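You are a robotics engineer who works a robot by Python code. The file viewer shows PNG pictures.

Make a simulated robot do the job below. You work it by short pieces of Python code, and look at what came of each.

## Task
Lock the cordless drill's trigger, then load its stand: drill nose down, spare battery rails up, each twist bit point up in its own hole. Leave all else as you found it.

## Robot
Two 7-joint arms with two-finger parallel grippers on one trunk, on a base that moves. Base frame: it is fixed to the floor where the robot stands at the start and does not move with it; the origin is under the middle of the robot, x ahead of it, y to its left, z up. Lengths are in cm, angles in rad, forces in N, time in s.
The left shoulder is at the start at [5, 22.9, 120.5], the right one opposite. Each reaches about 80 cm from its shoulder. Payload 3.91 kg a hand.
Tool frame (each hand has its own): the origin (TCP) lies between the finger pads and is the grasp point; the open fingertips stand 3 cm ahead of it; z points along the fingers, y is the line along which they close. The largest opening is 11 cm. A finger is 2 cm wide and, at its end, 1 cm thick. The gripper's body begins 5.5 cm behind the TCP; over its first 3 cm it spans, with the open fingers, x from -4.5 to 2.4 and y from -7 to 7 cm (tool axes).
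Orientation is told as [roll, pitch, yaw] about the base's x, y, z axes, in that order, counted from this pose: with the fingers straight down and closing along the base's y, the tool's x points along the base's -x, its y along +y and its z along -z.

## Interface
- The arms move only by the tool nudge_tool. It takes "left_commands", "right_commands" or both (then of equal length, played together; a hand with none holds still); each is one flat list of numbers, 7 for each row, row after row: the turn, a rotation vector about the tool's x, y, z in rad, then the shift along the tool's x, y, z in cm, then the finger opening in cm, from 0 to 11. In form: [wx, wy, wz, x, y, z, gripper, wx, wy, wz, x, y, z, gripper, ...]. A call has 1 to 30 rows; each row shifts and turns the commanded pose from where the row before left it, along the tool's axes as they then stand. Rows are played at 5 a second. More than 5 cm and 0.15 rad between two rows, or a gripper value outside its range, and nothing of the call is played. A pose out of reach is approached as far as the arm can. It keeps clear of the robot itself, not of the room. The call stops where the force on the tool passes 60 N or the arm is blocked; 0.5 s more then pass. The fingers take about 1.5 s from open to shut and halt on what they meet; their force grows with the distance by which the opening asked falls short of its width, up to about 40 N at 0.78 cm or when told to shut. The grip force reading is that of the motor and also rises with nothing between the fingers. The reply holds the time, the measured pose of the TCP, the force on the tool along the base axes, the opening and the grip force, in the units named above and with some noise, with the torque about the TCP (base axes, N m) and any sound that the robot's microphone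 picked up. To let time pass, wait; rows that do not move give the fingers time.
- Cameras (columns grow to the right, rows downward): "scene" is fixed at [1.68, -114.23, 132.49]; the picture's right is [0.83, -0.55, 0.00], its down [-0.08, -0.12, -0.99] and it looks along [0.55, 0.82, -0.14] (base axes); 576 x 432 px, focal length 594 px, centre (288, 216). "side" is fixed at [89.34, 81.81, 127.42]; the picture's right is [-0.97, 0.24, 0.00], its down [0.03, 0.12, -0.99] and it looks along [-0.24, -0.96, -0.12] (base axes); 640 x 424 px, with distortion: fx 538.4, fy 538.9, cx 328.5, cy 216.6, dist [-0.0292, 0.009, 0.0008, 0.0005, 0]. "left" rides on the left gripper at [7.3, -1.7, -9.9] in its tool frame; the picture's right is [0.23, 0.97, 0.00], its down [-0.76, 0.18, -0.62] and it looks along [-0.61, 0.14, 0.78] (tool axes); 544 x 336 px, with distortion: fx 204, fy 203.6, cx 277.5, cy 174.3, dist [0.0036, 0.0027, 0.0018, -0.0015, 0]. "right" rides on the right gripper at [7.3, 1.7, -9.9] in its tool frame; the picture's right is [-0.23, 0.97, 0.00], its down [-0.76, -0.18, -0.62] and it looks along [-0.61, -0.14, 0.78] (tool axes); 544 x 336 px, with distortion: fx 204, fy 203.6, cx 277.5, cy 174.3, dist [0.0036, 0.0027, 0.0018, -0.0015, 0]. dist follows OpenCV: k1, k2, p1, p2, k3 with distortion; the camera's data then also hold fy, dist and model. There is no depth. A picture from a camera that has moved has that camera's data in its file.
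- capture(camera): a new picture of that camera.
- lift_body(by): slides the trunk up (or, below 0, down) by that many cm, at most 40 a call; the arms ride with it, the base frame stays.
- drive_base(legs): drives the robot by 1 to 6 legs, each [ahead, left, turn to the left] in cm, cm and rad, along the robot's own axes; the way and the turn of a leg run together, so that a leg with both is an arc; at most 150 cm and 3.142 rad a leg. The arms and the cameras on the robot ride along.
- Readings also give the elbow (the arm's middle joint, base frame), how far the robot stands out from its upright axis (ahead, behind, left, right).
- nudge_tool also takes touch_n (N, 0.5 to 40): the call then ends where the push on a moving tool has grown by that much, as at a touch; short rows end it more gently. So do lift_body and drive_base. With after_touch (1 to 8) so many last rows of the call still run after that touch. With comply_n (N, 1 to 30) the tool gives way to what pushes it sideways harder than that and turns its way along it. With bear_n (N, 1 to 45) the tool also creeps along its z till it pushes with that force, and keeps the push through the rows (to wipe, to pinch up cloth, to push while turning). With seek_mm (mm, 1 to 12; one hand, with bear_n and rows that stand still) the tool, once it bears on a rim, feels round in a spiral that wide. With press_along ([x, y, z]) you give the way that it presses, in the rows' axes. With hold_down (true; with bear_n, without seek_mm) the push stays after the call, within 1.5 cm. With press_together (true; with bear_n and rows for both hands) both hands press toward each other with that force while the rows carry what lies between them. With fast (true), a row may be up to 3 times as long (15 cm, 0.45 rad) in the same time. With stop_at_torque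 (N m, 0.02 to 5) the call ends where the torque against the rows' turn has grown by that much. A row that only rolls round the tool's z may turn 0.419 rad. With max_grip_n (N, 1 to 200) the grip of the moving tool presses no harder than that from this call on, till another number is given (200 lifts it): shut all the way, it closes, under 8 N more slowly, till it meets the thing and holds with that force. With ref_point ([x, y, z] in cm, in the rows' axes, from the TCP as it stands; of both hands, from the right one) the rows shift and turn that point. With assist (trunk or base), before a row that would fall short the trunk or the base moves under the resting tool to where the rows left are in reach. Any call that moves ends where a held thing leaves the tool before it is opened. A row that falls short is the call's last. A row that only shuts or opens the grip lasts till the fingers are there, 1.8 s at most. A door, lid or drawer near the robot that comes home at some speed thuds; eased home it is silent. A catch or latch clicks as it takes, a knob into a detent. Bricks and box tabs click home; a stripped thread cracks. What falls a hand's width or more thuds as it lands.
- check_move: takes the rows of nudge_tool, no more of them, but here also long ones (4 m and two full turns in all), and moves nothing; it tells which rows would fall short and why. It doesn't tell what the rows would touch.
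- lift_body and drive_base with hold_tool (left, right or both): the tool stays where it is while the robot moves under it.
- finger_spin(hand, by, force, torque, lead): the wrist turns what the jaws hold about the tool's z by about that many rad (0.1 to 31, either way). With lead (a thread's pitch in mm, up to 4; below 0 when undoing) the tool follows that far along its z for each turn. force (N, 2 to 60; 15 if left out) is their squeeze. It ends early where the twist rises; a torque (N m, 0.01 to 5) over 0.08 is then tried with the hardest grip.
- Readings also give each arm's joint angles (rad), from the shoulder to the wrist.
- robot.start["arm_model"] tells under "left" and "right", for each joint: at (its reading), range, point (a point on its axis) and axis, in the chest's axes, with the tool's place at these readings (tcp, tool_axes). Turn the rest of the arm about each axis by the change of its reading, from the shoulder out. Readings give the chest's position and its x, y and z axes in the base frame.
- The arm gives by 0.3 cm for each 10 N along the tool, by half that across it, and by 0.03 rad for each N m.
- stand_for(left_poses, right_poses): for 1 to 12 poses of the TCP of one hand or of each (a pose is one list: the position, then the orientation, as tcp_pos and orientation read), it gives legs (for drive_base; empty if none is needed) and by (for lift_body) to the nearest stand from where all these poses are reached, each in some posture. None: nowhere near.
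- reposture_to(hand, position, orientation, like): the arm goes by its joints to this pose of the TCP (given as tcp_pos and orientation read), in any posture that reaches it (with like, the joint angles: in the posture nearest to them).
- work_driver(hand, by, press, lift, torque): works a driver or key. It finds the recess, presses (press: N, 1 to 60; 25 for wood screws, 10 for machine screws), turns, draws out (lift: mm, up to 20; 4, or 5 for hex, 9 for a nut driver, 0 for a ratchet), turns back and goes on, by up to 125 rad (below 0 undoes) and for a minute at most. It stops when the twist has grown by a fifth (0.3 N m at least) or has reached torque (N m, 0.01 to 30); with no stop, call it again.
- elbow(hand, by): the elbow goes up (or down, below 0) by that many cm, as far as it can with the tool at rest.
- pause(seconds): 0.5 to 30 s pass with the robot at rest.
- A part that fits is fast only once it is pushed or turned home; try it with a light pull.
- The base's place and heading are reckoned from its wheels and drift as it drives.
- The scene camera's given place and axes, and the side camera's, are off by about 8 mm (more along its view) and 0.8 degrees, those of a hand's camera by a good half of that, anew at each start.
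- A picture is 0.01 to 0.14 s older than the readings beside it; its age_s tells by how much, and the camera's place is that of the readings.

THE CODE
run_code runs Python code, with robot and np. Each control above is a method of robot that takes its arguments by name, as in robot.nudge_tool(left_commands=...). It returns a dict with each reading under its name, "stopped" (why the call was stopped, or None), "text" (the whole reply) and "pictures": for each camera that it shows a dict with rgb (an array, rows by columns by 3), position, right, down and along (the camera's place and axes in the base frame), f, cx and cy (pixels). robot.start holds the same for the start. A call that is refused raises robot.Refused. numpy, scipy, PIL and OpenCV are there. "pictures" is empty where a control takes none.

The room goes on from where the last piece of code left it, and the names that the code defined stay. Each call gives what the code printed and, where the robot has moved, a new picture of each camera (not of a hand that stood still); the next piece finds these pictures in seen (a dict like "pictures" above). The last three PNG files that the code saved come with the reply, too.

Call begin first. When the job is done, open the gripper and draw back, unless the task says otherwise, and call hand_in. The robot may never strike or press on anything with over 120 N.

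Request:
begin()

```text
The code runs in /workdir/runs/start0.
t: 0.0
left_tcp_pos: [37.81, 17.62, 120.71]
left_orientation: [0.0, 0.001, 0.002]
left_ft_force: [-0.1, 0.4, -0.7]
left_torque: [0.01, 0.03, 0.02]
left_grip_width: 10.98
left_gripper_force: 0.0
left_joint angles: [1.981, 0.794, -1.421, 1.916, -1.133, 1.873, -1.927]
left_elbow: [26.22, 43.41, 129.85]
right_tcp_pos: [40.84, -8.4, 129.14]
right_orientation: [0.001, -0.001, 0.001]
right_ft_force: [-0.9, 1.0, 0.5]
right_torque: [0.01, -0.01, -0.04]
right_grip_width: 11.0
right_gripper_force: 0.1
right_joint angles: [2.302, 0.414, -1.676, 1.491, -0.913, 1.81, -2.021]
right_elbow: [26.79, -33.23, 139.84]
trunk travel left (down, up): [-42.5, 7.8]
robot x, y, heading: [0.04, -0.02, 0.005]
stands out: [45.4, 29.5, 49.9, 39.9]
chest position: [0.04, -0.01, 120.56]
chest axes: [[1.0, 0.0, 0.0], [0.0, 1.0, 0.0], [0.0, 0.0, 1.0]]
at 0 s; pictures: scene, right, left, side
```

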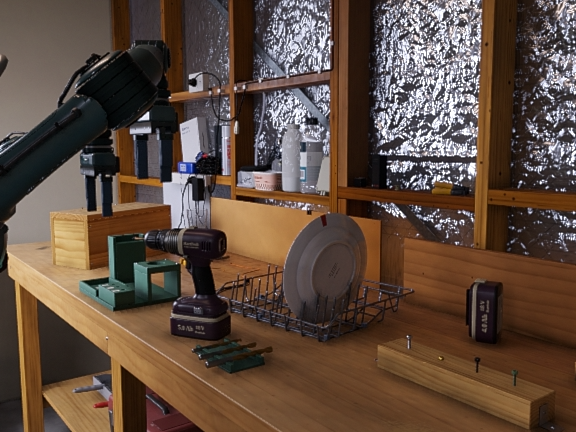

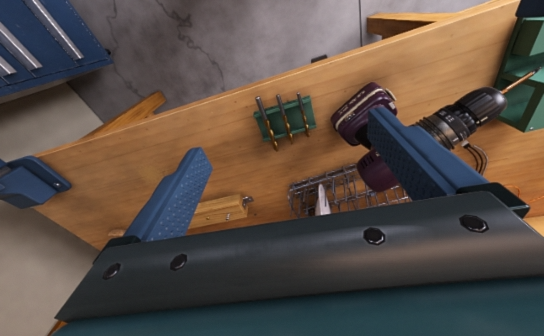

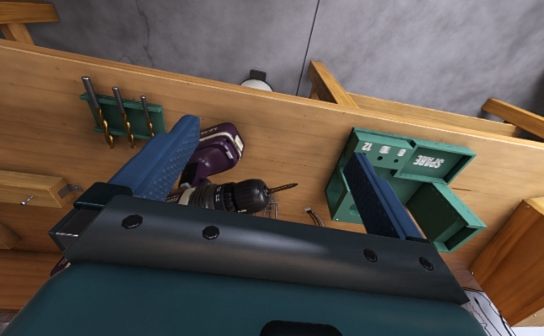

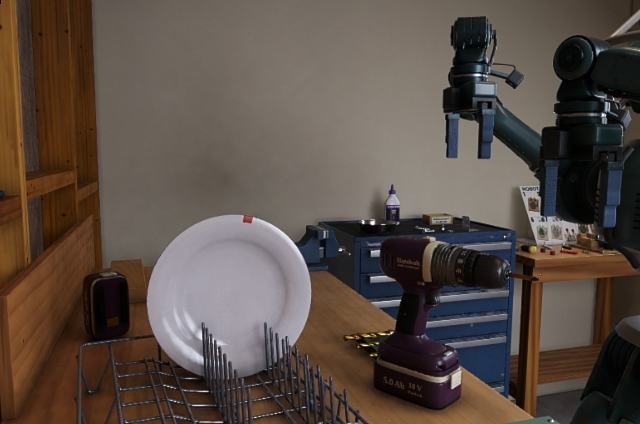

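```python
import cv2, json, os
from PIL import Image
print(robot.start.keys())
print(robot.start['text'])
print(robot.start['arm_model'])
for k,p in robot.start['pictures'].items():
    print(k,{a:(b if a!='rgb' else b.shape) for a,b in p.items()})
def save(p,name,box=None,s=3):
    im=p['rgb'] if isinstance(p,dict) else p
    if box: im=im[box[1]:box[3],box[0]:box[2]]
    im=cv2.resize(np.ascontiguousarray(im),None,fx=s,fy=s,interpolation=cv2.INTER_CUBIC)
    Image.fromarray(im).save(name)
P=robot.start['pictures']
save(P['scene'],'a.png',(40,190,320,400),4)
save(P['left'],'b.png',None,2.5)
save(P['side'],'c.png',(330,210,560,424),4)
print(os.getcwd())
```

```text
dict_keys(['stopped', 'text', 't', 'left_tcp_pos', 'left_orientation', 'left_ft_force', 'left_torque', 'left_grip_width', 'left_gripper_force', 'left_joint angles', 'left_elbow', 'right_tcp_pos', 'right_orientation', 'right_ft_force', 'right_torque', 'right_grip_width', 'right_gripper_force', 'right_joint angles', 'right_elbow', 'trunk travel left (down, up)', 'robot x, y, heading', 'stands out', 'chest position', 'chest axes', 'pictures', 'arm_model'])
t: 0.0
left_tcp_pos: [37.81, 17.62, 120.71]
left_orientation: [0.0, 0.001, 0.002]
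left_ft_force: [-0.1, 0.4, -0.7]
left_torque: [0.01, 0.03, 0.02]
left_grip_width: 10.98
left_gripper_force: 0.0
left_joint angles: [1.981, 0.794, -1.421, 1.916, -1.133, 1.873, -1.927]
left_elbow: [26.22, 43.41, 129.85]
right_tcp_pos: [40.84, -8.4, 129.14]
right_orientation: [0.001, -0.001, 0.001]
right_ft_force: [-0.9, 1.0, 0.5]
right_torque: [0.01, -0.01, -0.04]
right_grip_width: 11.0
right_gripper_force: 0.1
right_joint angles: [2.302, 0.414, -1.676, 1.491, -0.913, 1.81, -2.021]
right_elbow: [26.79, -33.23, 139.84]
trunk travel left (down, up): [-42.5, 7.8]
robot x, y, heading: [0.04, -0.02, 0.005]
stands out: [45.4, 29.5, 49.9, 39.9]
chest position: [0.04, -0.01, 120.56]
chest axes: [[1.0, 0.0, 0.0], [0.0, 1.0, 0.0], [0.0, 0.0, 1.0]]
{'left': {'at': [1.9806, 0.79343, -1.4207, 1.91637, -1.13342, 1.87344, -1.92684], 'range': [[-1.15192, 2.96706], [-0.40143, 2.56563], [-2.56563, 2.56563], [0.03491, 2.51327], [-2.86234, 2.86234], [-2.00713, 2.00713], [-3.00197, 3.00197]], 'point': [[5.0, 16.46, 0.0], [5.0, 22.9, 0.0], [10.98, 29.53, 2.6], [26.12, 43.61, 9.5], [30.93, 35.9, 13.18], [37.75, 17.66, 19.27], [37.75, 17.66, 13.77]], 'axis': [[0.0, -1.0, 0.0], [-0.3985, 0.0, 0.9172], [-0.6433, -0.7128, -0.2795], [0.4917, -0.1048, -0.8644], [-0.3342, 0.894, -0.2985], [0.9367, 0.3503, 0.0003], [-0.0005, 0.0004, 1.0]], 'slides': [False, False, False, False, False, False, False], 'tcp': [37.76, 17.65, 0.27], 'tool_axes': [[-1.0, -0.0017, -0.0005], [-0.0017, 1.0, -0.0004], [0.0005, -0.0004, -1.0]]}, 'right': {'at': [2.30191, 0.41399, -1.67621, 1.48964, -0.91298, 1.81043, -2.02022], 'range': [[-1.15192, 2.96706], [-0.40143, 2.56563], [-2.56563, 2.56563], [0.03491, 2.51327], [-2.86234, 2.86234], [-2.00713, 2.00713], [-3.00197, 3.00197]], 'point': [[5.0, -16.46, 0.0], [5.0, -22.9, 0.0],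 [11.34, -26.64, 5.68], [26.86, -33.55, 19.33], [32.22, -26.1, 22.8], [40.83, -8.25, 27.64], [40.83, -8.25, 22.14]], 'axis': [[0.0, -1.0, 0.0], [0.6677, 0.0, -0.7445], [0.6816, -0.4023, 0.6113], [-0.6324, 0.0964, 0.7686], [0.4221, 0.8748, 0.2376], [-0.9006, 0.4346, -0.0001], [0.0002, 0.0002, -1.0]], 'slides': [False, False, False, False, False, False, False], 'tcp': [40.83, -8.25, 8.64], 'tool_axes': [[-1.0, 0.0002, -0.0002], [0.0002, 1.0, 0.0002], [0.0002, 0.0002, -1.0]]}}
scene {'position': array([   1.68, -114.23,  132.49]), 'right': array([ 0.8329, -0.5534,  0.    ]), 'down': array([-0.0798, -0.1201, -0.9896]), 'along': array([ 0.5476,  0.8242, -0.1441]), 'f': 593.5, 'cx': 288.0, 'cy': 216.0, 'age_s': 0.112, 'rgb': (432, 576, 3)}
right {'position': array([ 33.46,  -6.61, 138.97]), 'right': array([2.271e-01, 9.739e-01, 9.000e-04]), 'down': array([ 0.7623, -0.1783,  0.6223]), 'along': array([ 0.6061, -0.1406, -0.7828]), 'f': 204.0, 'cx': 277.5, 'cy': 174.3, 'fy': 203.6, 'dist': array([ 0.0036,  0.0027,  0.0018, -0.0015,  0.    ]), 'model': 'radial', 'age_s': 0.13, 'rgb': (336, 544, 3)}
left {'position': array([ 30.5,  15.9, 130.7]), 'right': array([-0.2279,  0.9737, -0.0016]), 'down': array([0.7615, 0.1793, 0.6229]), 'along': array([ 0.6069,  0.1407, -0.7823]), 'f': 204.0, 'cx': 277.5, 'cy': 174.3, 'fy': 203.6, 'dist': array([ 0.0036,  0.0027,  0.0018, -0.0015,  0.    ]), 'model': 'radial', 'age_s': 0.113, 'rgb': (336, 544, 3)}
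side {'position': array([ 89.34,  81.81, 127.42]), 'right': array([-0.9701,  0.2426,  0.    ]), 'down': array([ 0.029 ,  0.1159, -0.9928]), 'along': array([-0.2408, -0.9632, -0.1194]), 'f': 538.4, 'cx': 328.5, 'cy': 216.6, 'fy': 538.9, 'dist': array([-0.0292,  0.009 ,  0.0008,  0.0005,  0.    ]), 'model': 'radial', 'age_s': 0.126, 'rgb': (424, 640, 3)}
/workdir/runs/start0
at 0 s; pictures: a.png, b.png, c.png
```

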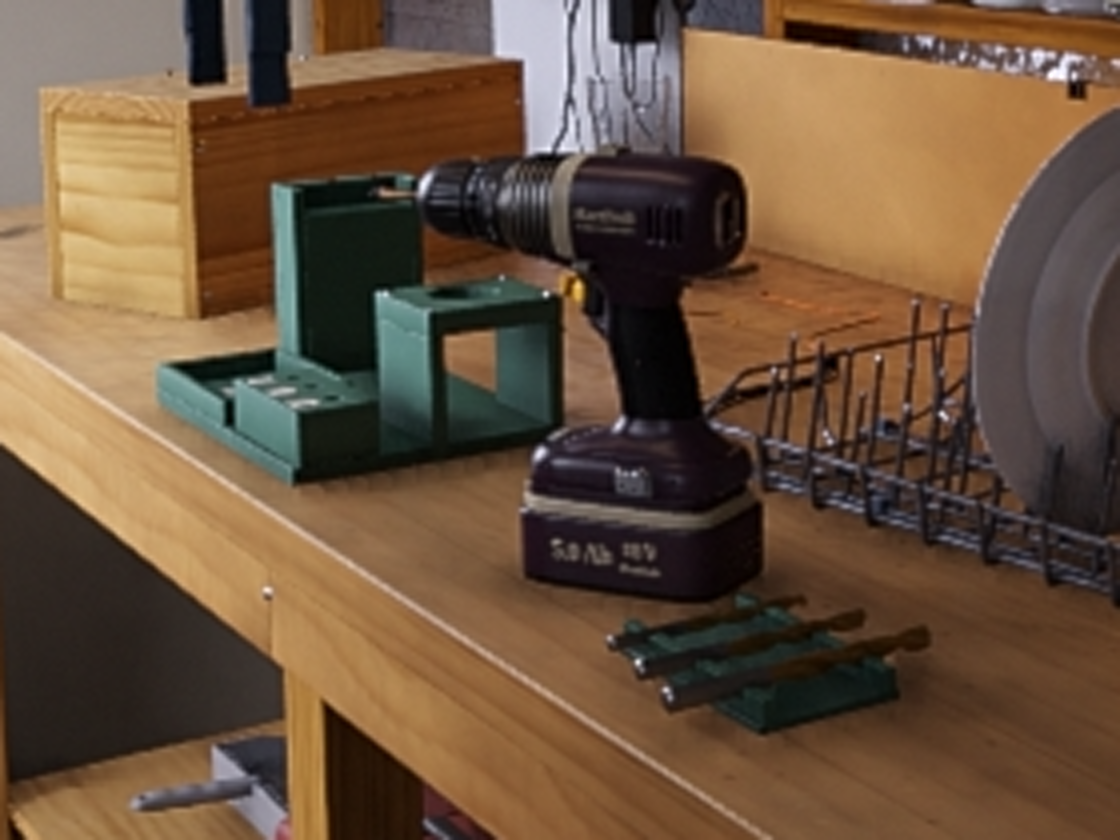

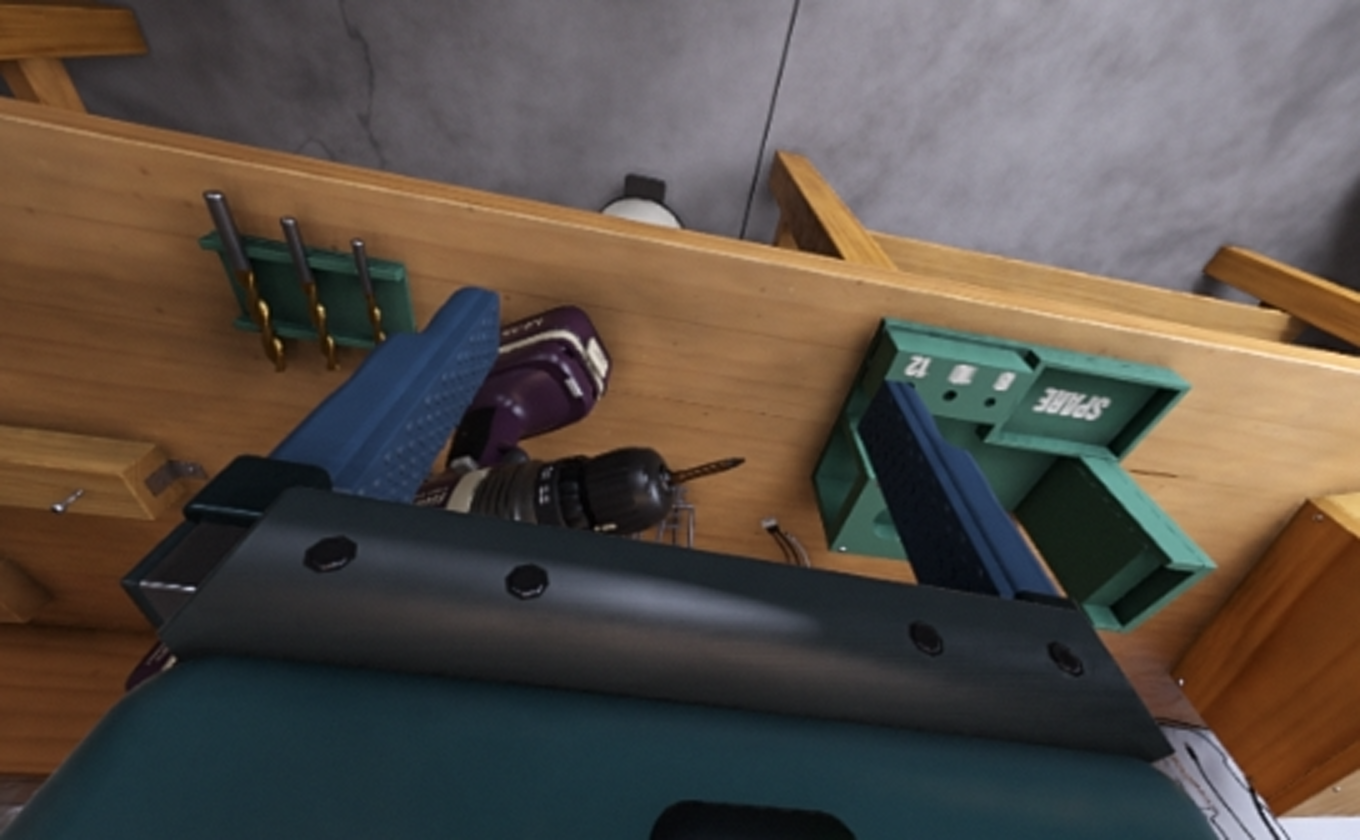

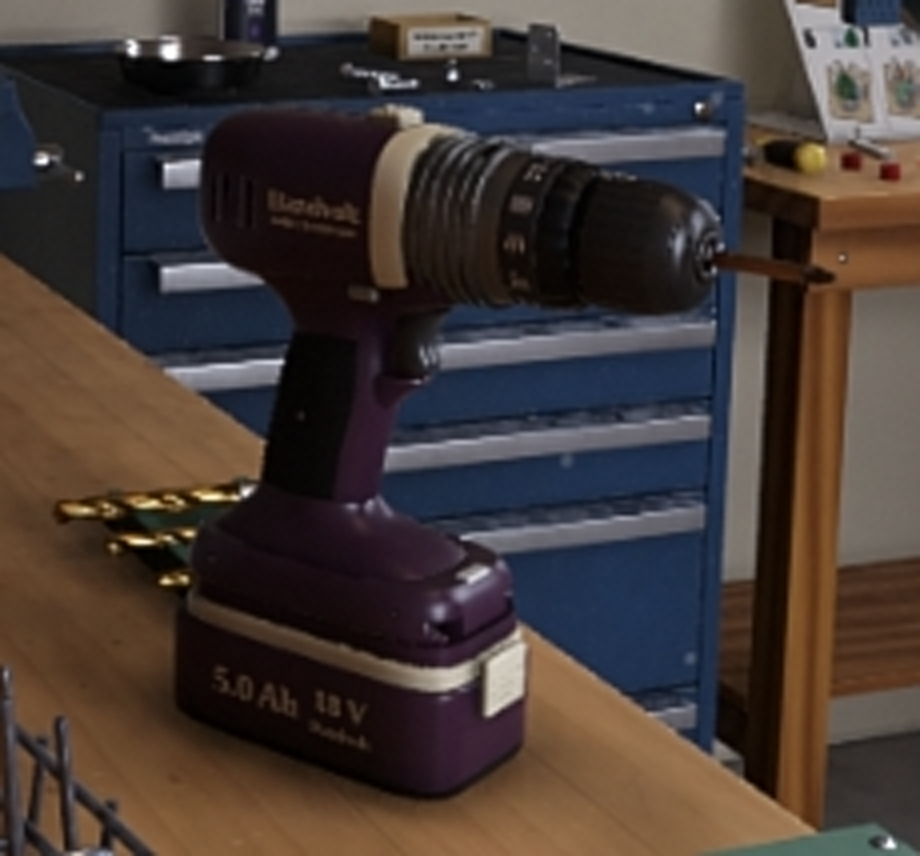

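```python
from scipy.spatial.transform import Rotation as Rot
np.set_printoptions(precision=2,suppress=True,linewidth=150)
R0=np.diag([-1.,1,-1])
def rpy2R(o): return Rot.from_euler('xyz',o).as_matrix()@R0
def R2rpy(R): return Rot.from_matrix(R@R0.T).as_euler('xyz')
def Kof(p): return np.array([[p['f'],0,p['cx']],[0,p.get('fy',p['f']),p['cy']],[0,0,1.]])
def camR(p):
    M=np.array([p['right'],p['down'],p['along']],float)
    u,s,vt=np.linalg.svd(M); return u@vt
def ray(p,uv):
    d=np.array(p.get('dist',np.zeros(5)),float)
    n=cv2.undistortPoints(np.array([[uv]],float),Kof(p),d)[0,0]
    v=camR(p).T@np.array([n[0],n[1],1.]); return np.array(p['position'],float),v/np.linalg.norm(v)
def proj(p,X):
    X=np.atleast_2d(np.array(X,float)); c=(X-p['position'])@camR(p).T
    d=np.array(p.get('dist',np.zeros(5)),float)
    uv,_=cv2.projectPoints(c,np.zeros(3),np.zeros(3),Kof(p),d); return uv[:,0].squeeze()
def tri(*obs):
    A=np.zeros((3,3));b=np.zeros(3)
    for p,uv in obs:
        o,v=ray(p,uv);M=np.eye(3)-np.outer(v,v);A+=M;b+=M@o
    X=np.linalg.solve(A,b)
    return X,[np.round(proj(p,X)-np.array(uv),1).tolist() for p,uv in obs]
def onz(p,uv,z):
    o,v=ray(p,uv); return o+v*(z-o[2])/v[2]
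S0=P
print('bit tip',tri((P['left'],(297,184.5)),(P['side'],(330+832/4,210+277/4)),(P['right'],(537,71))))
print('chuck front',tri((P['left'],(268,191)),(P['side'],(330+712/4,210+258/4)),(P['scene'],(40+420/4,190+195/4))))
print('big shank end',tri((P['left'],(85,78)),(P['scene'],(40+670/4,190+697/4)),(P['right'],(258,98))))
print('big tip',tri((P['left'],(112,148)),(P['scene'],(40+930/4,190+635/4)),(P['right'],(277,151)),(P['side'],(330+55/4,210+510/4))))
print('mid shank end',tri((P['left'],(115,88)),(P['scene'],(40+641/4,190+667/4)),(P['right'],(278,96))))
print('small shank end',tri((P['left'],(143,97)),(P['scene'],(40+613/4,190+641/4)),(P['right'],(298,95))))
print('stand corner',tri((P['left'],(886/2.5,320/2.5)),(P['scene'],(40+294/4,190+470/4))))
print('stand corner2',tri((P['left'],(1190/2.5,385/2.5)),(P['scene'],(40+158/4,190+365/4))))
print('batt',tri((P['side'],(107,275)),(P['scene'],(485,283))))
print('tower',tri((P['left'],(1213/2.5,567/2.5)),(P['scene'],(40+274/4,190+182/4))))
save(P['scene'],'a.png',(440,260,530,360),8)
save(P['side'],'b.png',(60,250,160,360),8)
save(P['right'],'c.png',None,2.5)
```

```text
bit tip (array([ 46.4 ,  22.47, 111.35]), [[2.8, -0.4], [1.1, -2.0], [-6.7, 2.7]])
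chuck front (array([ 49.25,  18.6 , 109.38]), [[-2.1, -6.1], [-5.5, 11.8], [-1.8, -9.4]])
big shank end (array([ 48.29, -15.99,  88.83]), [[7.8, 0.8], [-1.3, -2.5], [-4.5, 1.5]])
big tip (array([ 62.76, -15.14,  90.1 ]), [[1.5, -0.9], [-3.9, -9.5], [-5.6, -0.0], [-3.5, 8.5]])
mid shank end (array([ 49.02, -11.21,  88.62]), [[7.0, 0.5], [-1.3, -2.6], [-4.6, 1.7]])
small shank end (array([49.8 , -6.45, 88.33]), [[6.3, 0.6], [-0.8, -2.8], [-4.8, 1.0]])
stand corner (array([47.48, 38.68, 85.63]), [[-0.1, 0.2], [-0.2, 0.1]])
stand corner2 (array([47.28, 73.1 , 85.36]), [[-1.0, 0.8], [-0.9, 0.1]])
batt (array([106.83, -33.98, 100.99]), [[3.1, 6.4], [2.8, -6.2]])
tower (array([58.5 , 75.05, 98.94]), [[1.5, -2.6], [2.0, -1.1]])
at 0 s; pictures: a.png, b.png, c.png
```

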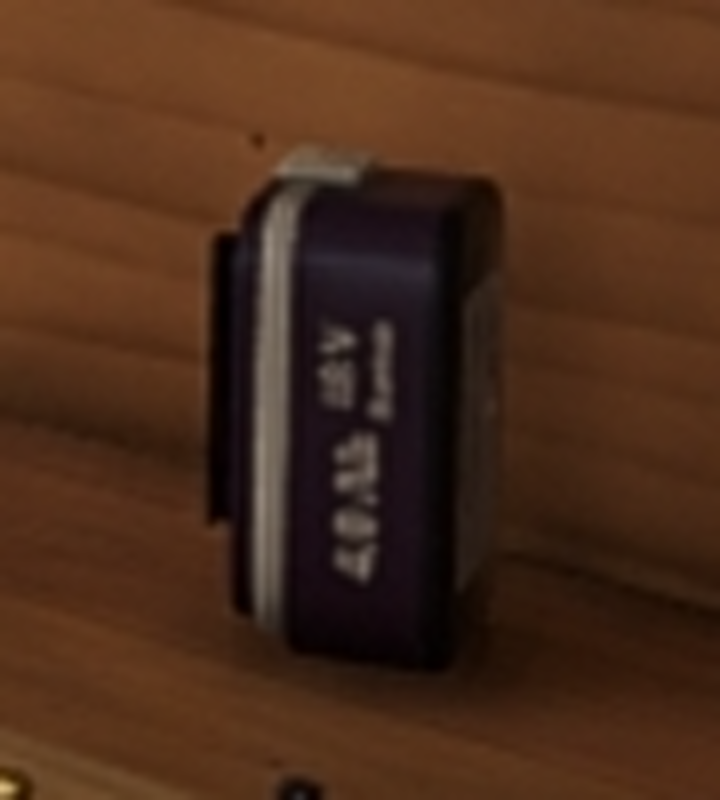

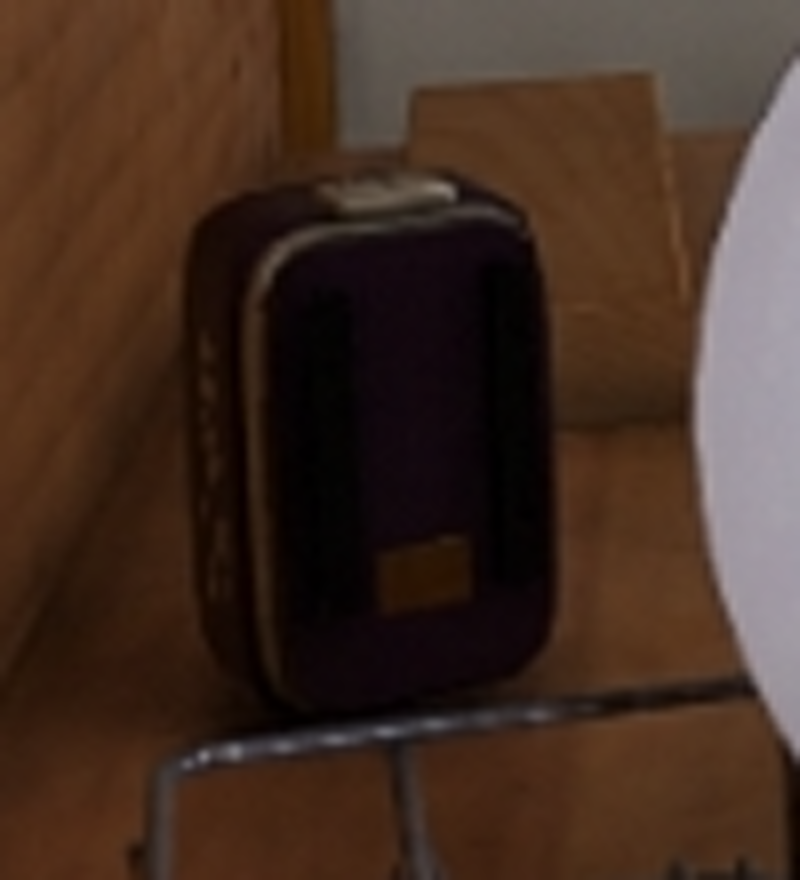

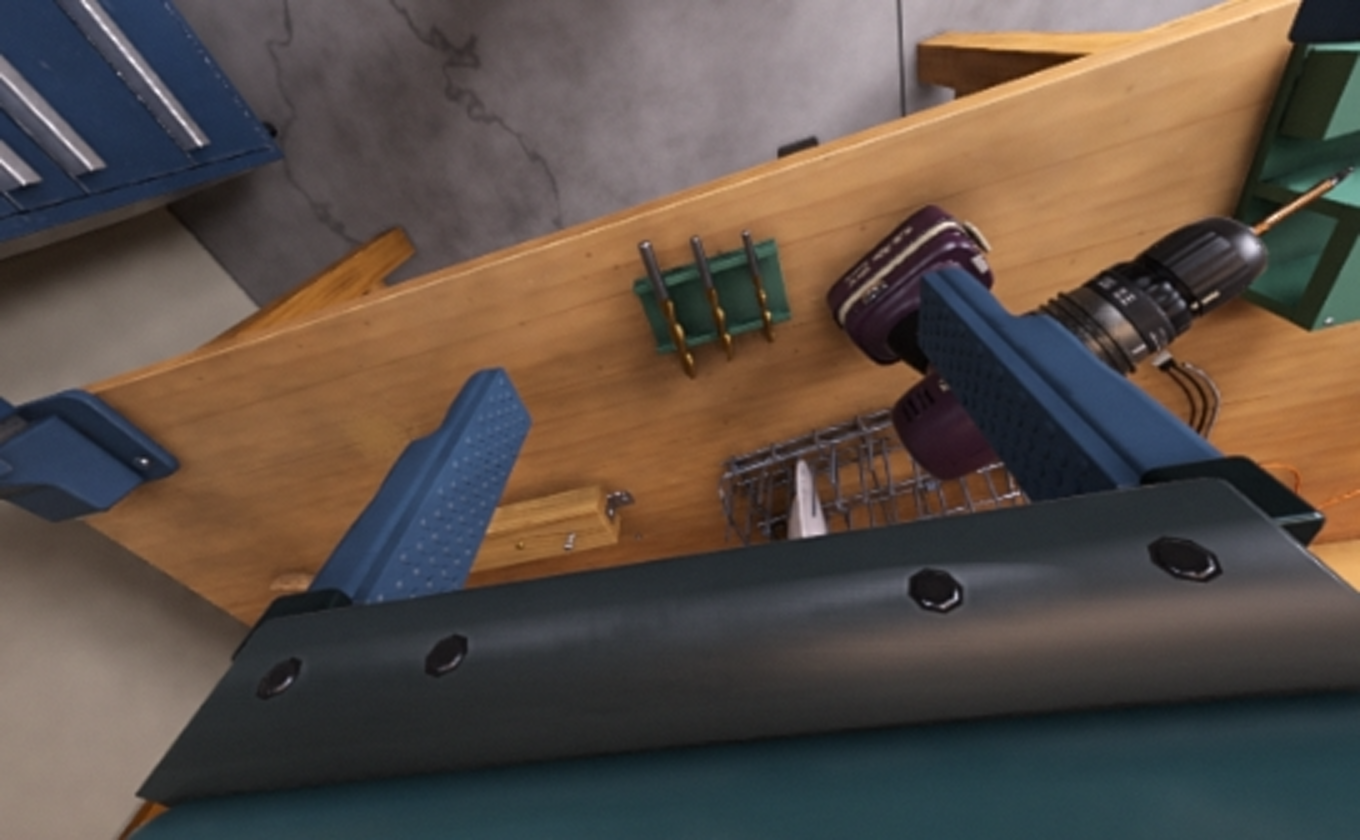

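```python
ST={'r':robot.start}
def upd(r):
    if 'left_tcp_pos' in r: ST['r']=r
    return r
def pose(h):
    r=ST['r']; return np.array(r[h+'_tcp_pos'],float), rpy2R(r[h+'_orientation'])
GR={'left':11.,'right':11.}
def rows_to(p0,Ra,p1,Rb,g,step=4.0,rstep=0.12,n=None):
    rv=Rot.from_matrix(Ra.T@Rb).as_rotvec(); d=np.array(p1,float)-p0
    if n is None: n=max(1,int(np.ceil(max(np.linalg.norm(d)/step,np.linalg.norm(rv)/rstep))))
    rows=[];R=Ra.copy()
    for i in range(n):
        rows.append(list(rv/n)+list(R.T@(d/n))+[g]); R=R@Rot.from_rotvec(rv/n).as_matrix()
    return rows
def flat(rows): return [float(x) for r in rows for x in r]
def brief(r,h):
    print(h,'t',r['t'],'pos',r[h+'_tcp_pos'],'ori',r[h+'_orientation'],'F',r[h+'_ft_force'],'T',r[h+'_torque'],'w',r[h+'_grip_width'],'gf',r[h+'_gripper_force'],'stop',r['stopped'])
    ex=[l for l in r['text'].split('\n') if not any(l.startswith(k) for k in ('t:','left_','right_','trunk travel','robot x','stands out','chest '))]
    if ex: print('   ',ex)
def nudge(h,rows,quiet=False,**kw):
    r=upd(robot.nudge_tool(**{h+'_commands':flat(rows)},**kw)); GR[h]=rows[-1][6]
    if not quiet or r['stopped']: brief(r,h)
    return r
def goto(h,p=None,R=None,g=None,step=4.0,rstep=0.12,quiet=False,tail=0,**kw):
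    p0,Ra=pose(h)
    if p is None:p=p0
    if R is None:R=Ra
    R=np.array(R,float)
    if R.shape==(3,):R=rpy2R(R)
    if g is None:g=GR[h]
    rows=rows_to(p0,Ra,p,R,g,step,rstep)+[[0]*6+[g]]*tail
    while rows:
        r=nudge(h,rows[:30],quiet=quiet,**kw); rows=rows[30:]
        if r['stopped']:break
    return r
def check(h,p,R,g=None):
    p0,Ra=pose(h);R=np.array(R,float)
    if R.shape==(3,):R=rpy2R(R)
    rows=rows_to(p0,Ra,p,R,GR[h],8,0.25)
    r=robot.check_move(**{h+'_commands':flat(rows)}); print(r['text']); return r
V={}
def snap(h,name):
    r=robot.capture(camera=h); upd(r); p=dict(r['pictures'][h])
    if h in('left','right'):
        p['tp'],p['tR']=pose(h); p['hand']=h
    p['base']=ST['r']['robot x, y, heading']
    V[name]=p; return p
r=robot.capture(camera='left'); print(r.keys(), r['text'])
snap('left','L0');snap('right','R0')
goto('left',[42,35,121],[0,0,0]); snap('left','L1')
goto('left',[48,52,120],[0,0,0]); snap('left','L2')
save(V['L1'],'a.png',None,2.5);save(V['L2'],'b.png',None,2.5)
```

```text
dict_keys(['stopped', 'text', 'taken', 'pictures']) taken
left t 1.6 pos [41.51, 34.84, 121.03] ori [-0.002, 0.001, 0.0] F [0.0, -0.3, -1.0] T [0.05, 0.0, 0.02] w 10.98 gf 0.0 stop None
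    ["left joints allow a turn about the tool's z of: [0.524, -5.585]"]
left t 3.1 pos [46.88, 48.15, 120.14] ori [-0.002, 0.001, 0.002] F [1.0, 0.3, 0.0] T [0.02, 0.01, 0.01] w 10.98 gf 0.0 stop None
    ['left hand out of reach, approached as far as the arm can: row 4 (row 4: joint 6, 7 at its end (1 is at the shoulder); short by 0.6 cm and 0.0 rad)', "left joints allow a turn about the tool's z of: [0.0, -5.934]"]
at 3 s; pictures: scene, left, side, a.png, b.png
```

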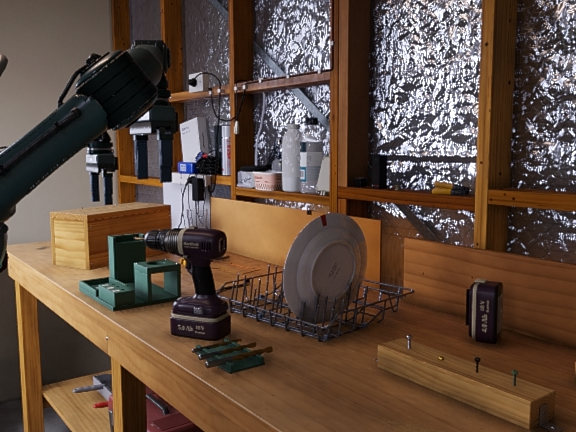

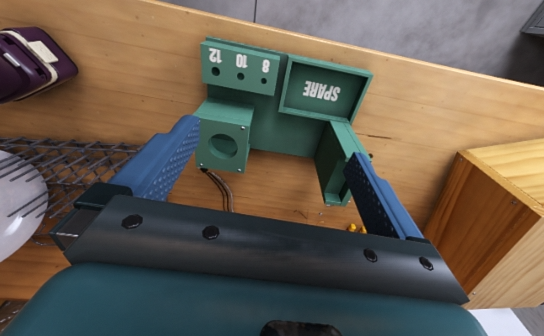

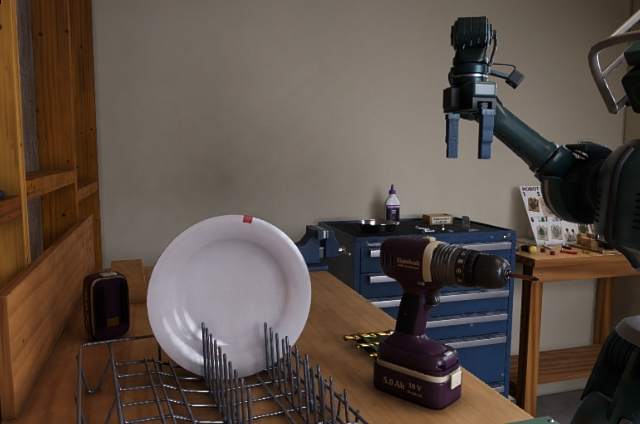

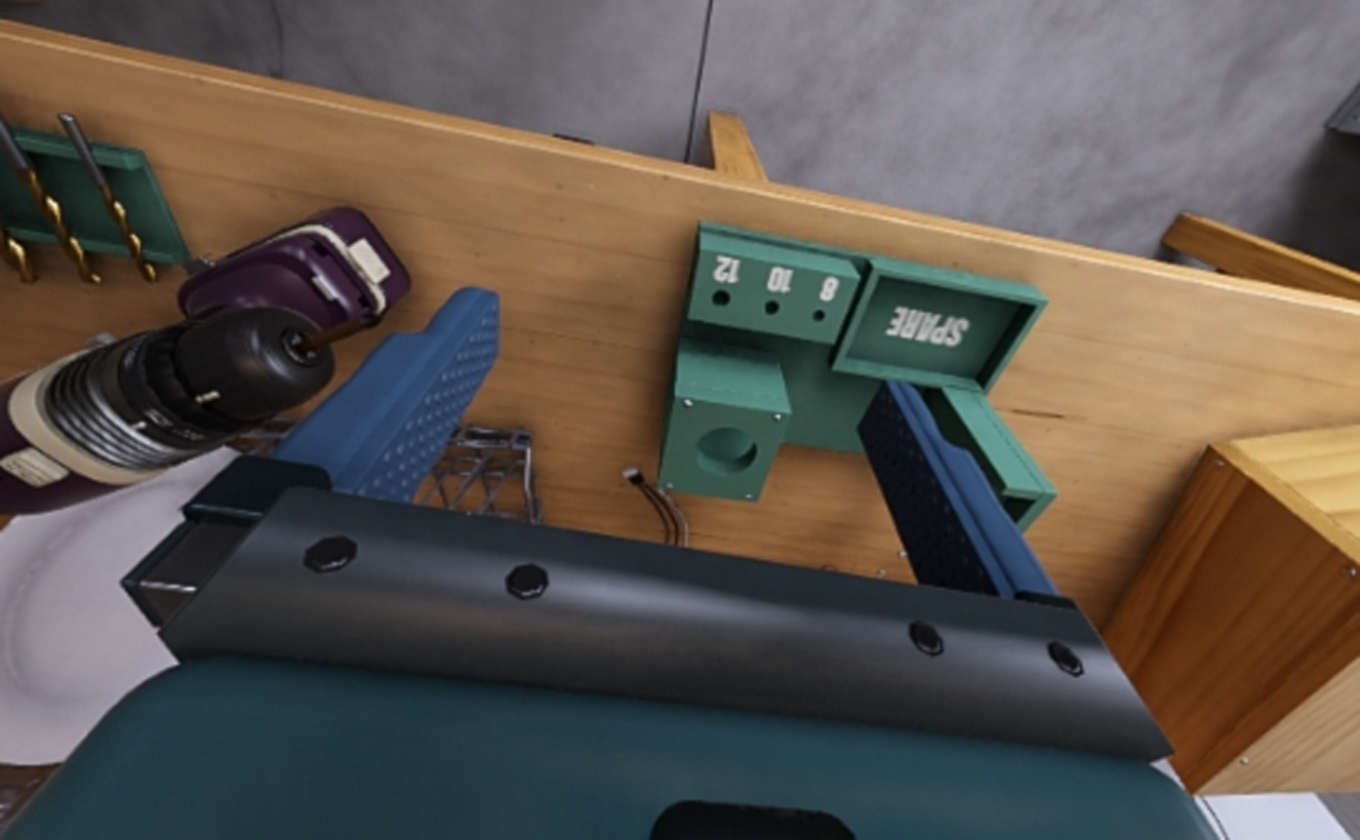

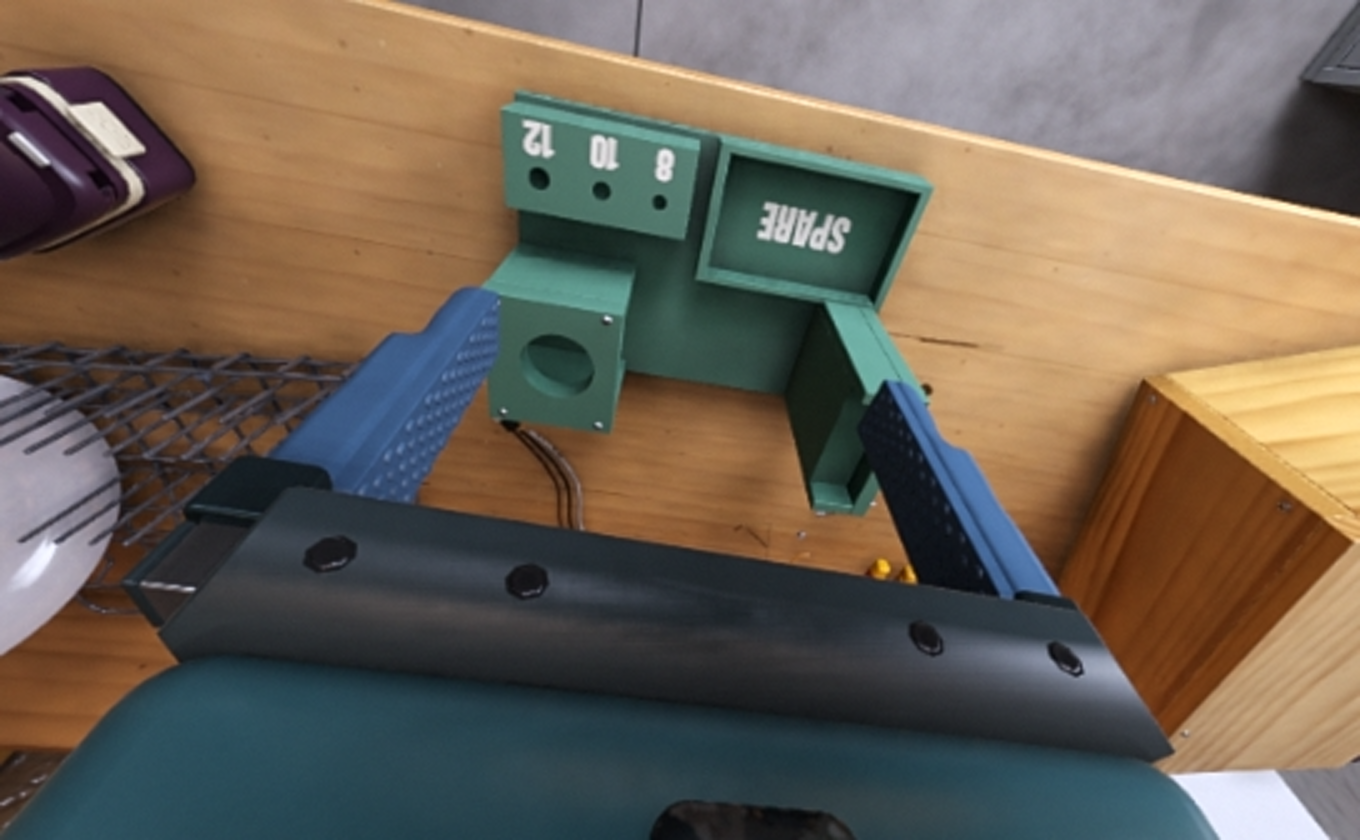

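```python
print(ST['r']['text'])
AM=robot.start['arm_model']
def fk(h,q,full=False):
    m=AM[h];T=np.eye(4);pts=[];axs=[]
    for i in range(7):
        a=np.array(m['axis'][i]);a/=np.linalg.norm(a);p=np.array(m['point'][i])
        pts.append(T[:3,:3]@p+T[:3,3]);axs.append(T[:3,:3]@a)
        Rr=Rot.from_rotvec(a*(q[i]-m['at'][i])).as_matrix()
        A=np.eye(4);A[:3,:3]=Rr;A[:3,3]=p-Rr@p;T=T@A
    P_=T[:3,:3]@np.array(m['tcp'])+T[:3,3];R=T[:3,:3]@np.array(m['tool_axes']).T
    return (P_,R,np.array(pts),np.array(axs)) if full else (P_,R)
def chest():
    r=ST['r'];return np.array(r['chest position']),np.array(r['chest axes']).T
for h in('left','right'):
    c,C=chest();p,R=fk(h,ST['r'][h+'_joint angles']);print(c+C@p,R2rpy(C@R),pose(h)[0])
    p,R,pts,axs=fk(h,np.zeros(7),True);print(p,R,pts,axs,sep='\n')
print(V['L2']['position'],V['L2']['tp'],V['L1']['position'],V['L1']['tp'])
```

```text
t: 3.1
left_tcp_pos: [46.88, 48.15, 120.14]
left_orientation: [-0.002, 0.001, 0.002]
left_ft_force: [1.0, 0.3, 0.0]
left_torque: [0.02, 0.01, 0.01]
left_grip_width: 10.98
left_gripper_force: 0.0
left_joint angles: [1.941, 1.101, -1.497, 1.216, -1.55, 2.007, -3.014]
left_elbow: [19.63, 49.66, 126.39]
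left hand out of reach, approached as far as the arm can: row 4 (row 4: joint 6, 7 at its end (1 is at the shoulder); short by 0.6 cm and 0.0 rad)
right_tcp_pos: [40.82, -8.42, 129.14]
right_orientation: [0.001, -0.001, 0.001]
right_ft_force: [0.0, 0.5, -0.4]
right_torque: [0.03, 0.04, 0.02]
right_grip_width: 11.0
right_gripper_force: 0.1
right_joint angles: [2.302, 0.414, -1.677, 1.491, -0.913, 1.81, -2.019]
right_elbow: [27.06, -33.71, 139.62]
left joints allow a turn about the tool's z of: [0.0, -5.934]
trunk travel left (down, up): [-42.5, 7.8]
robot x, y, heading: [0.04, -0.02, 0.005]
stands out: [51.4, 29.5, 55.5, 39.9]
chest position: [-0.08, 0.05, 120.41]
chest axes: [[1.0, 0.0, 0.0002], [0.0, 1.0, 0.0002], [-0.0002, -0.0002, 1.0]]
[ 46.82  48.24 120.02] [-0. -0.  0.] [ 46.88  48.15 120.14]
[  5.02  22.9  -80.01]
[[-1.  0.  0.]
 [ 0.  1. -0.]
 [-0. -0. -1.]]
[[  5.    16.46   0.  ]
 [  5.    22.9    0.  ]
 [  5.    22.9   -9.3 ]
 [  7.01  22.9  -31.  ]
 [  5.01  22.91 -40.6 ]
 [  5.02  22.91 -61.01]
 [  5.02  22.91 -66.51]]
[[ 0. -1.  0.]
 [ 1.  0.  0.]
 [-0. -0.  1.]
 [-0. -1. -0.]
 [-0. -0.  1.]
 [-0. -1. -0.]
 [-0.  0.  1.]]
[ 40.73  -8.2  129.02] [-0. -0. -0.] [ 40.82  -8.42 129.14]
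[  4.99 -22.91 -80.  ]
[[-1. -0.  0.]
 [-0.  1.  0.]
 [-0.  0. -1.]]
[[  5.   -16.46   0.  ]
 [  5.   -22.9    0.  ]
 [  5.   -22.9   -9.3 ]
 [  6.99 -22.91 -31.  ]
 [  4.99 -22.91 -40.6 ]
 [  4.99 -22.91 -61.  ]
 [  5.   -22.91 -66.5 ]]
[[ 0. -1.  0.]
 [-1.  0.  0.]
 [-0. -0. -1.]
 [ 0. -1. -0.]
 [ 0. -0. -1.]
 [ 0. -1. -0.]
 [ 0.  0. -1.]]
[ 39.56  46.65 129.94] [ 46.88  48.15 120.14] [ 34.26  33.29 130.96] [ 41.51  34.84 121.03]
at 3 s; pictures: none, as the robot has not moved
```

```python
from scipy.optimize import least_squares
def RM(R):
    R=np.array(R,float); return rpy2R(R) if R.shape==(3,) else R
def fkj(h,q):
    m=AM[h];Rt=np.eye(3);t=np.zeros(3);pts=np.zeros((7,3));axs=np.zeros((7,3))
    for i in range(7):
        a=AX[h][i];p=PT[h][i];pts[i]=Rt@p+t;axs[i]=Rt@a
        th=q[i]-m['at'][i];K=KK[h][i];Rr=np.eye(3)+np.sin(th)*K+(1-np.cos(th))*K@K
        t=t+Rt@(p-Rr@p);Rt=Rt@Rr
    return Rt@TC[h]+t,Rt@TA[h],pts,axs
AX={h:np.array(AM[h]['axis'])/np.linalg.norm(AM[h]['axis'],axis=1)[:,None] for h in AM}
PT={h:np.array(AM[h]['point']) for h in AM};TC={h:np.array(AM[h]['tcp']) for h in AM};TA={h:np.array(AM[h]['tool_axes']).T for h in AM}
KK={h:[np.array([[0,-a[2],a[1]],[a[2],0,-a[0]],[-a[1],a[0],0]]) for a in AX[h]] for h in AM}
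LIM=np.array(AM['left']['range'])
def ik1(h,p,R,q0,it=60,null=0.3):
    q=np.array(q0,float);mid=LIM.mean(1);half=(LIM[:,1]-LIM[:,0])/2
    for k in range(it):
        P_,Rc,pts,axs=fkj(h,q)
        e=np.r_[(p-P_)/30,cv2.Rodrigues(R@Rc.T)[0].ravel()]
        J=np.vstack([np.cross(axs,P_-pts).T/30,axs.T])
        Ji=J.T@np.linalg.inv(J@J.T+1e-3*np.eye(6))
        u=(q-mid)/half; g=-null*u**5 if k<it-8 else 0*u
        dq=Ji@e+(np.eye(7)-Ji@J)@g
        dq*=min(1,0.5/max(1e-9,np.abs(dq).max()))
        q=np.clip(q+dq,LIM[:,0],LIM[:,1])
    P_,Rc,pts,axs=fkj(h,q)
    err=np.linalg.norm(p-P_)+30*np.linalg.norm(cv2.Rodrigues(R@Rc.T)[0])
    return q,err,min((q-LIM[:,0]).min(),(LIM[:,1]-q).min()),pts
def chest_at(x,y,th,z): return np.array([x,y,z]),Rot.from_euler('z',th).as_matrix()
def ik(h,p,R,ch=None,n=12,seeds=None,show=True):
    c,C=ch or chest();R=RM(R);pl=C.T@(np.array(p,float)-c);Rl=C.T@R
    rng=np.random.default_rng(0);out=[]
    seeds=seeds or [rng.uniform(LIM[:,0]*.8,LIM[:,1]*.8) for _ in range(n)]
    for s in seeds:
        q,e,m,pts=ik1(h,pl,Rl,s)
        if e<0.3 and not any(np.abs(q-o[0]).max()<0.4 for o in out): out.append((q,m,c+C@pts[3],c+C@pts[5]))
    out.sort(key=lambda o:-o[1])
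    if show:
        for o in out:print('  q',o[0],'m %.2f'%o[1],'elbow',o[2].round(0),'wrist',o[3].round(0))
        if not out:print('  none')
    return out
def RZX(z,x):
    z=np.array(z,float);z/=np.linalg.norm(z);x=np.array(x,float);x=x-z*(x@z);x/=np.linalg.norm(x)
    return np.array([x,np.cross(z,x),z]).T
import time;t=time.time()
ik('left',[46,48,120],[0,0,0]);print(time.time()-t)
ik('right',[40,-15,120],[0,0,0])
print('button',tri((S0['scene'],(40+570/4,190+288/4)),(S0['side'],(330+363/4,210+293/4))))
print('collar',tri((V['L1'],(726/2.5,450/2.5)),(V['L2'],(557/2.5,366/2.5))))
for n,a,b in(('12',(721,298),(539,179)),('10',(772,307),(601,191)),('8',(819,316),(659,202)),('c',(700,222),(517,92)),('c2',(1047,292),(932,183))):
    print(n,tri((V['L1'],np.array(a)/2.5),(V['L2'],np.array(b)/2.5)))
```

```text
q [-0.54  2.19  0.54  1.26  2.1  -1.65  0.04] m 0.36 elbow [ 16.  48. 136.] wrist [ 46.  48. 139.]
  q [ 2.03 -0.11  1.63  1.26 -2.01 -1.7  -1.17] m 0.29 elbow [ 33.  21. 134.] wrist [ 46.  48. 139.]
  q [-0.42  2.53 -0.04  1.26 -0.55  1.39  2.93] m 0.04 elbow [ 17.  41. 143.] wrist [ 46.  48. 139.]
  q [ 2.13  1.12 -1.78  1.26 -1.43  1.93 -3.  ] m 0.00 elbow [ 18.  50. 128.] wrist [ 46.  48. 139.]
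0.4990832805633545
  q [ 2.17  0.69 -1.71  1.83 -1.07  1.7  -2.01] m 0.31 elbow [ 26. -41. 134.] wrist [ 40. -15. 139.]
  q [-0.73  2.51  1.12  1.83  2.23 -1.52  1.02] m 0.06 elbow [ 23. -40. 139.] wrist [ 40. -15. 139.]
button (array([ 51.27,  -1.45, 105.11]), [[4.5, -0.1], [5.5, 0.1]])
collar (array([59.16, 41.67, 99.86]), [[0.1, -0.3], [-0.2, 0.3]])
12 (array([49.04, 38.78, 94.57]), [[0.3, -0.4], [-0.3, 0.6]])
10 (array([48.8 , 42.7 , 94.72]), [[0.3, -0.4], [-0.3, 0.5]])
8 (array([48.6 , 46.41, 94.81]), [[0.4, -0.5], [-0.4, 0.7]])
c (array([45.25, 36.27, 90.35]), [[0.2, -0.3], [-0.2, 0.4]])
c2 (array([43.77, 64.4 , 91.84]), [[0.1, -0.1], [-0.1, 0.1]])
at 3 s; pictures: none, as the robot has not moved
```

```python
goto('right',[43,-10,118],[0,0,0]); snap('right','R1')
check('right',[42,-1,110],[0,-0.6,0.45])
goto('right',[42,-1,110],[0,-0.6,0.45]); snap('right','R2')
print(ST['r']['right_joint angles'])
save(V['R1'],'a.png',None,2.5);save(V['R2'],'b.png',None,2.5)
```

```text
right t 4.3 pos [43.05, -9.97, 117.72] ori [0.001, -0.001, 0.001] F [-0.3, -0.1, 0.9] T [-0.04, -0.01, 0.0] w 11.0 gf 0.1 stop None
    ["right joints allow a turn about the tool's z of: [5.411, -1.047]"]
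every row is in reach
right t 6.2 pos [41.94, -1.0, 110.18] ori [0.003, -0.6, 0.444] F [-0.4, -0.6, 0.2] T [0.02, 0.01, -0.01] w 11.0 gf 0.0 stop None
    ["right joints allow a turn about the tool's z of: [5.236, -1.222]"]
[2.07, 0.452, -1.862, 2.14, -1.826, 1.089, -1.782]
at 6 s; pictures: scene, right, side, a.png, b.png
```

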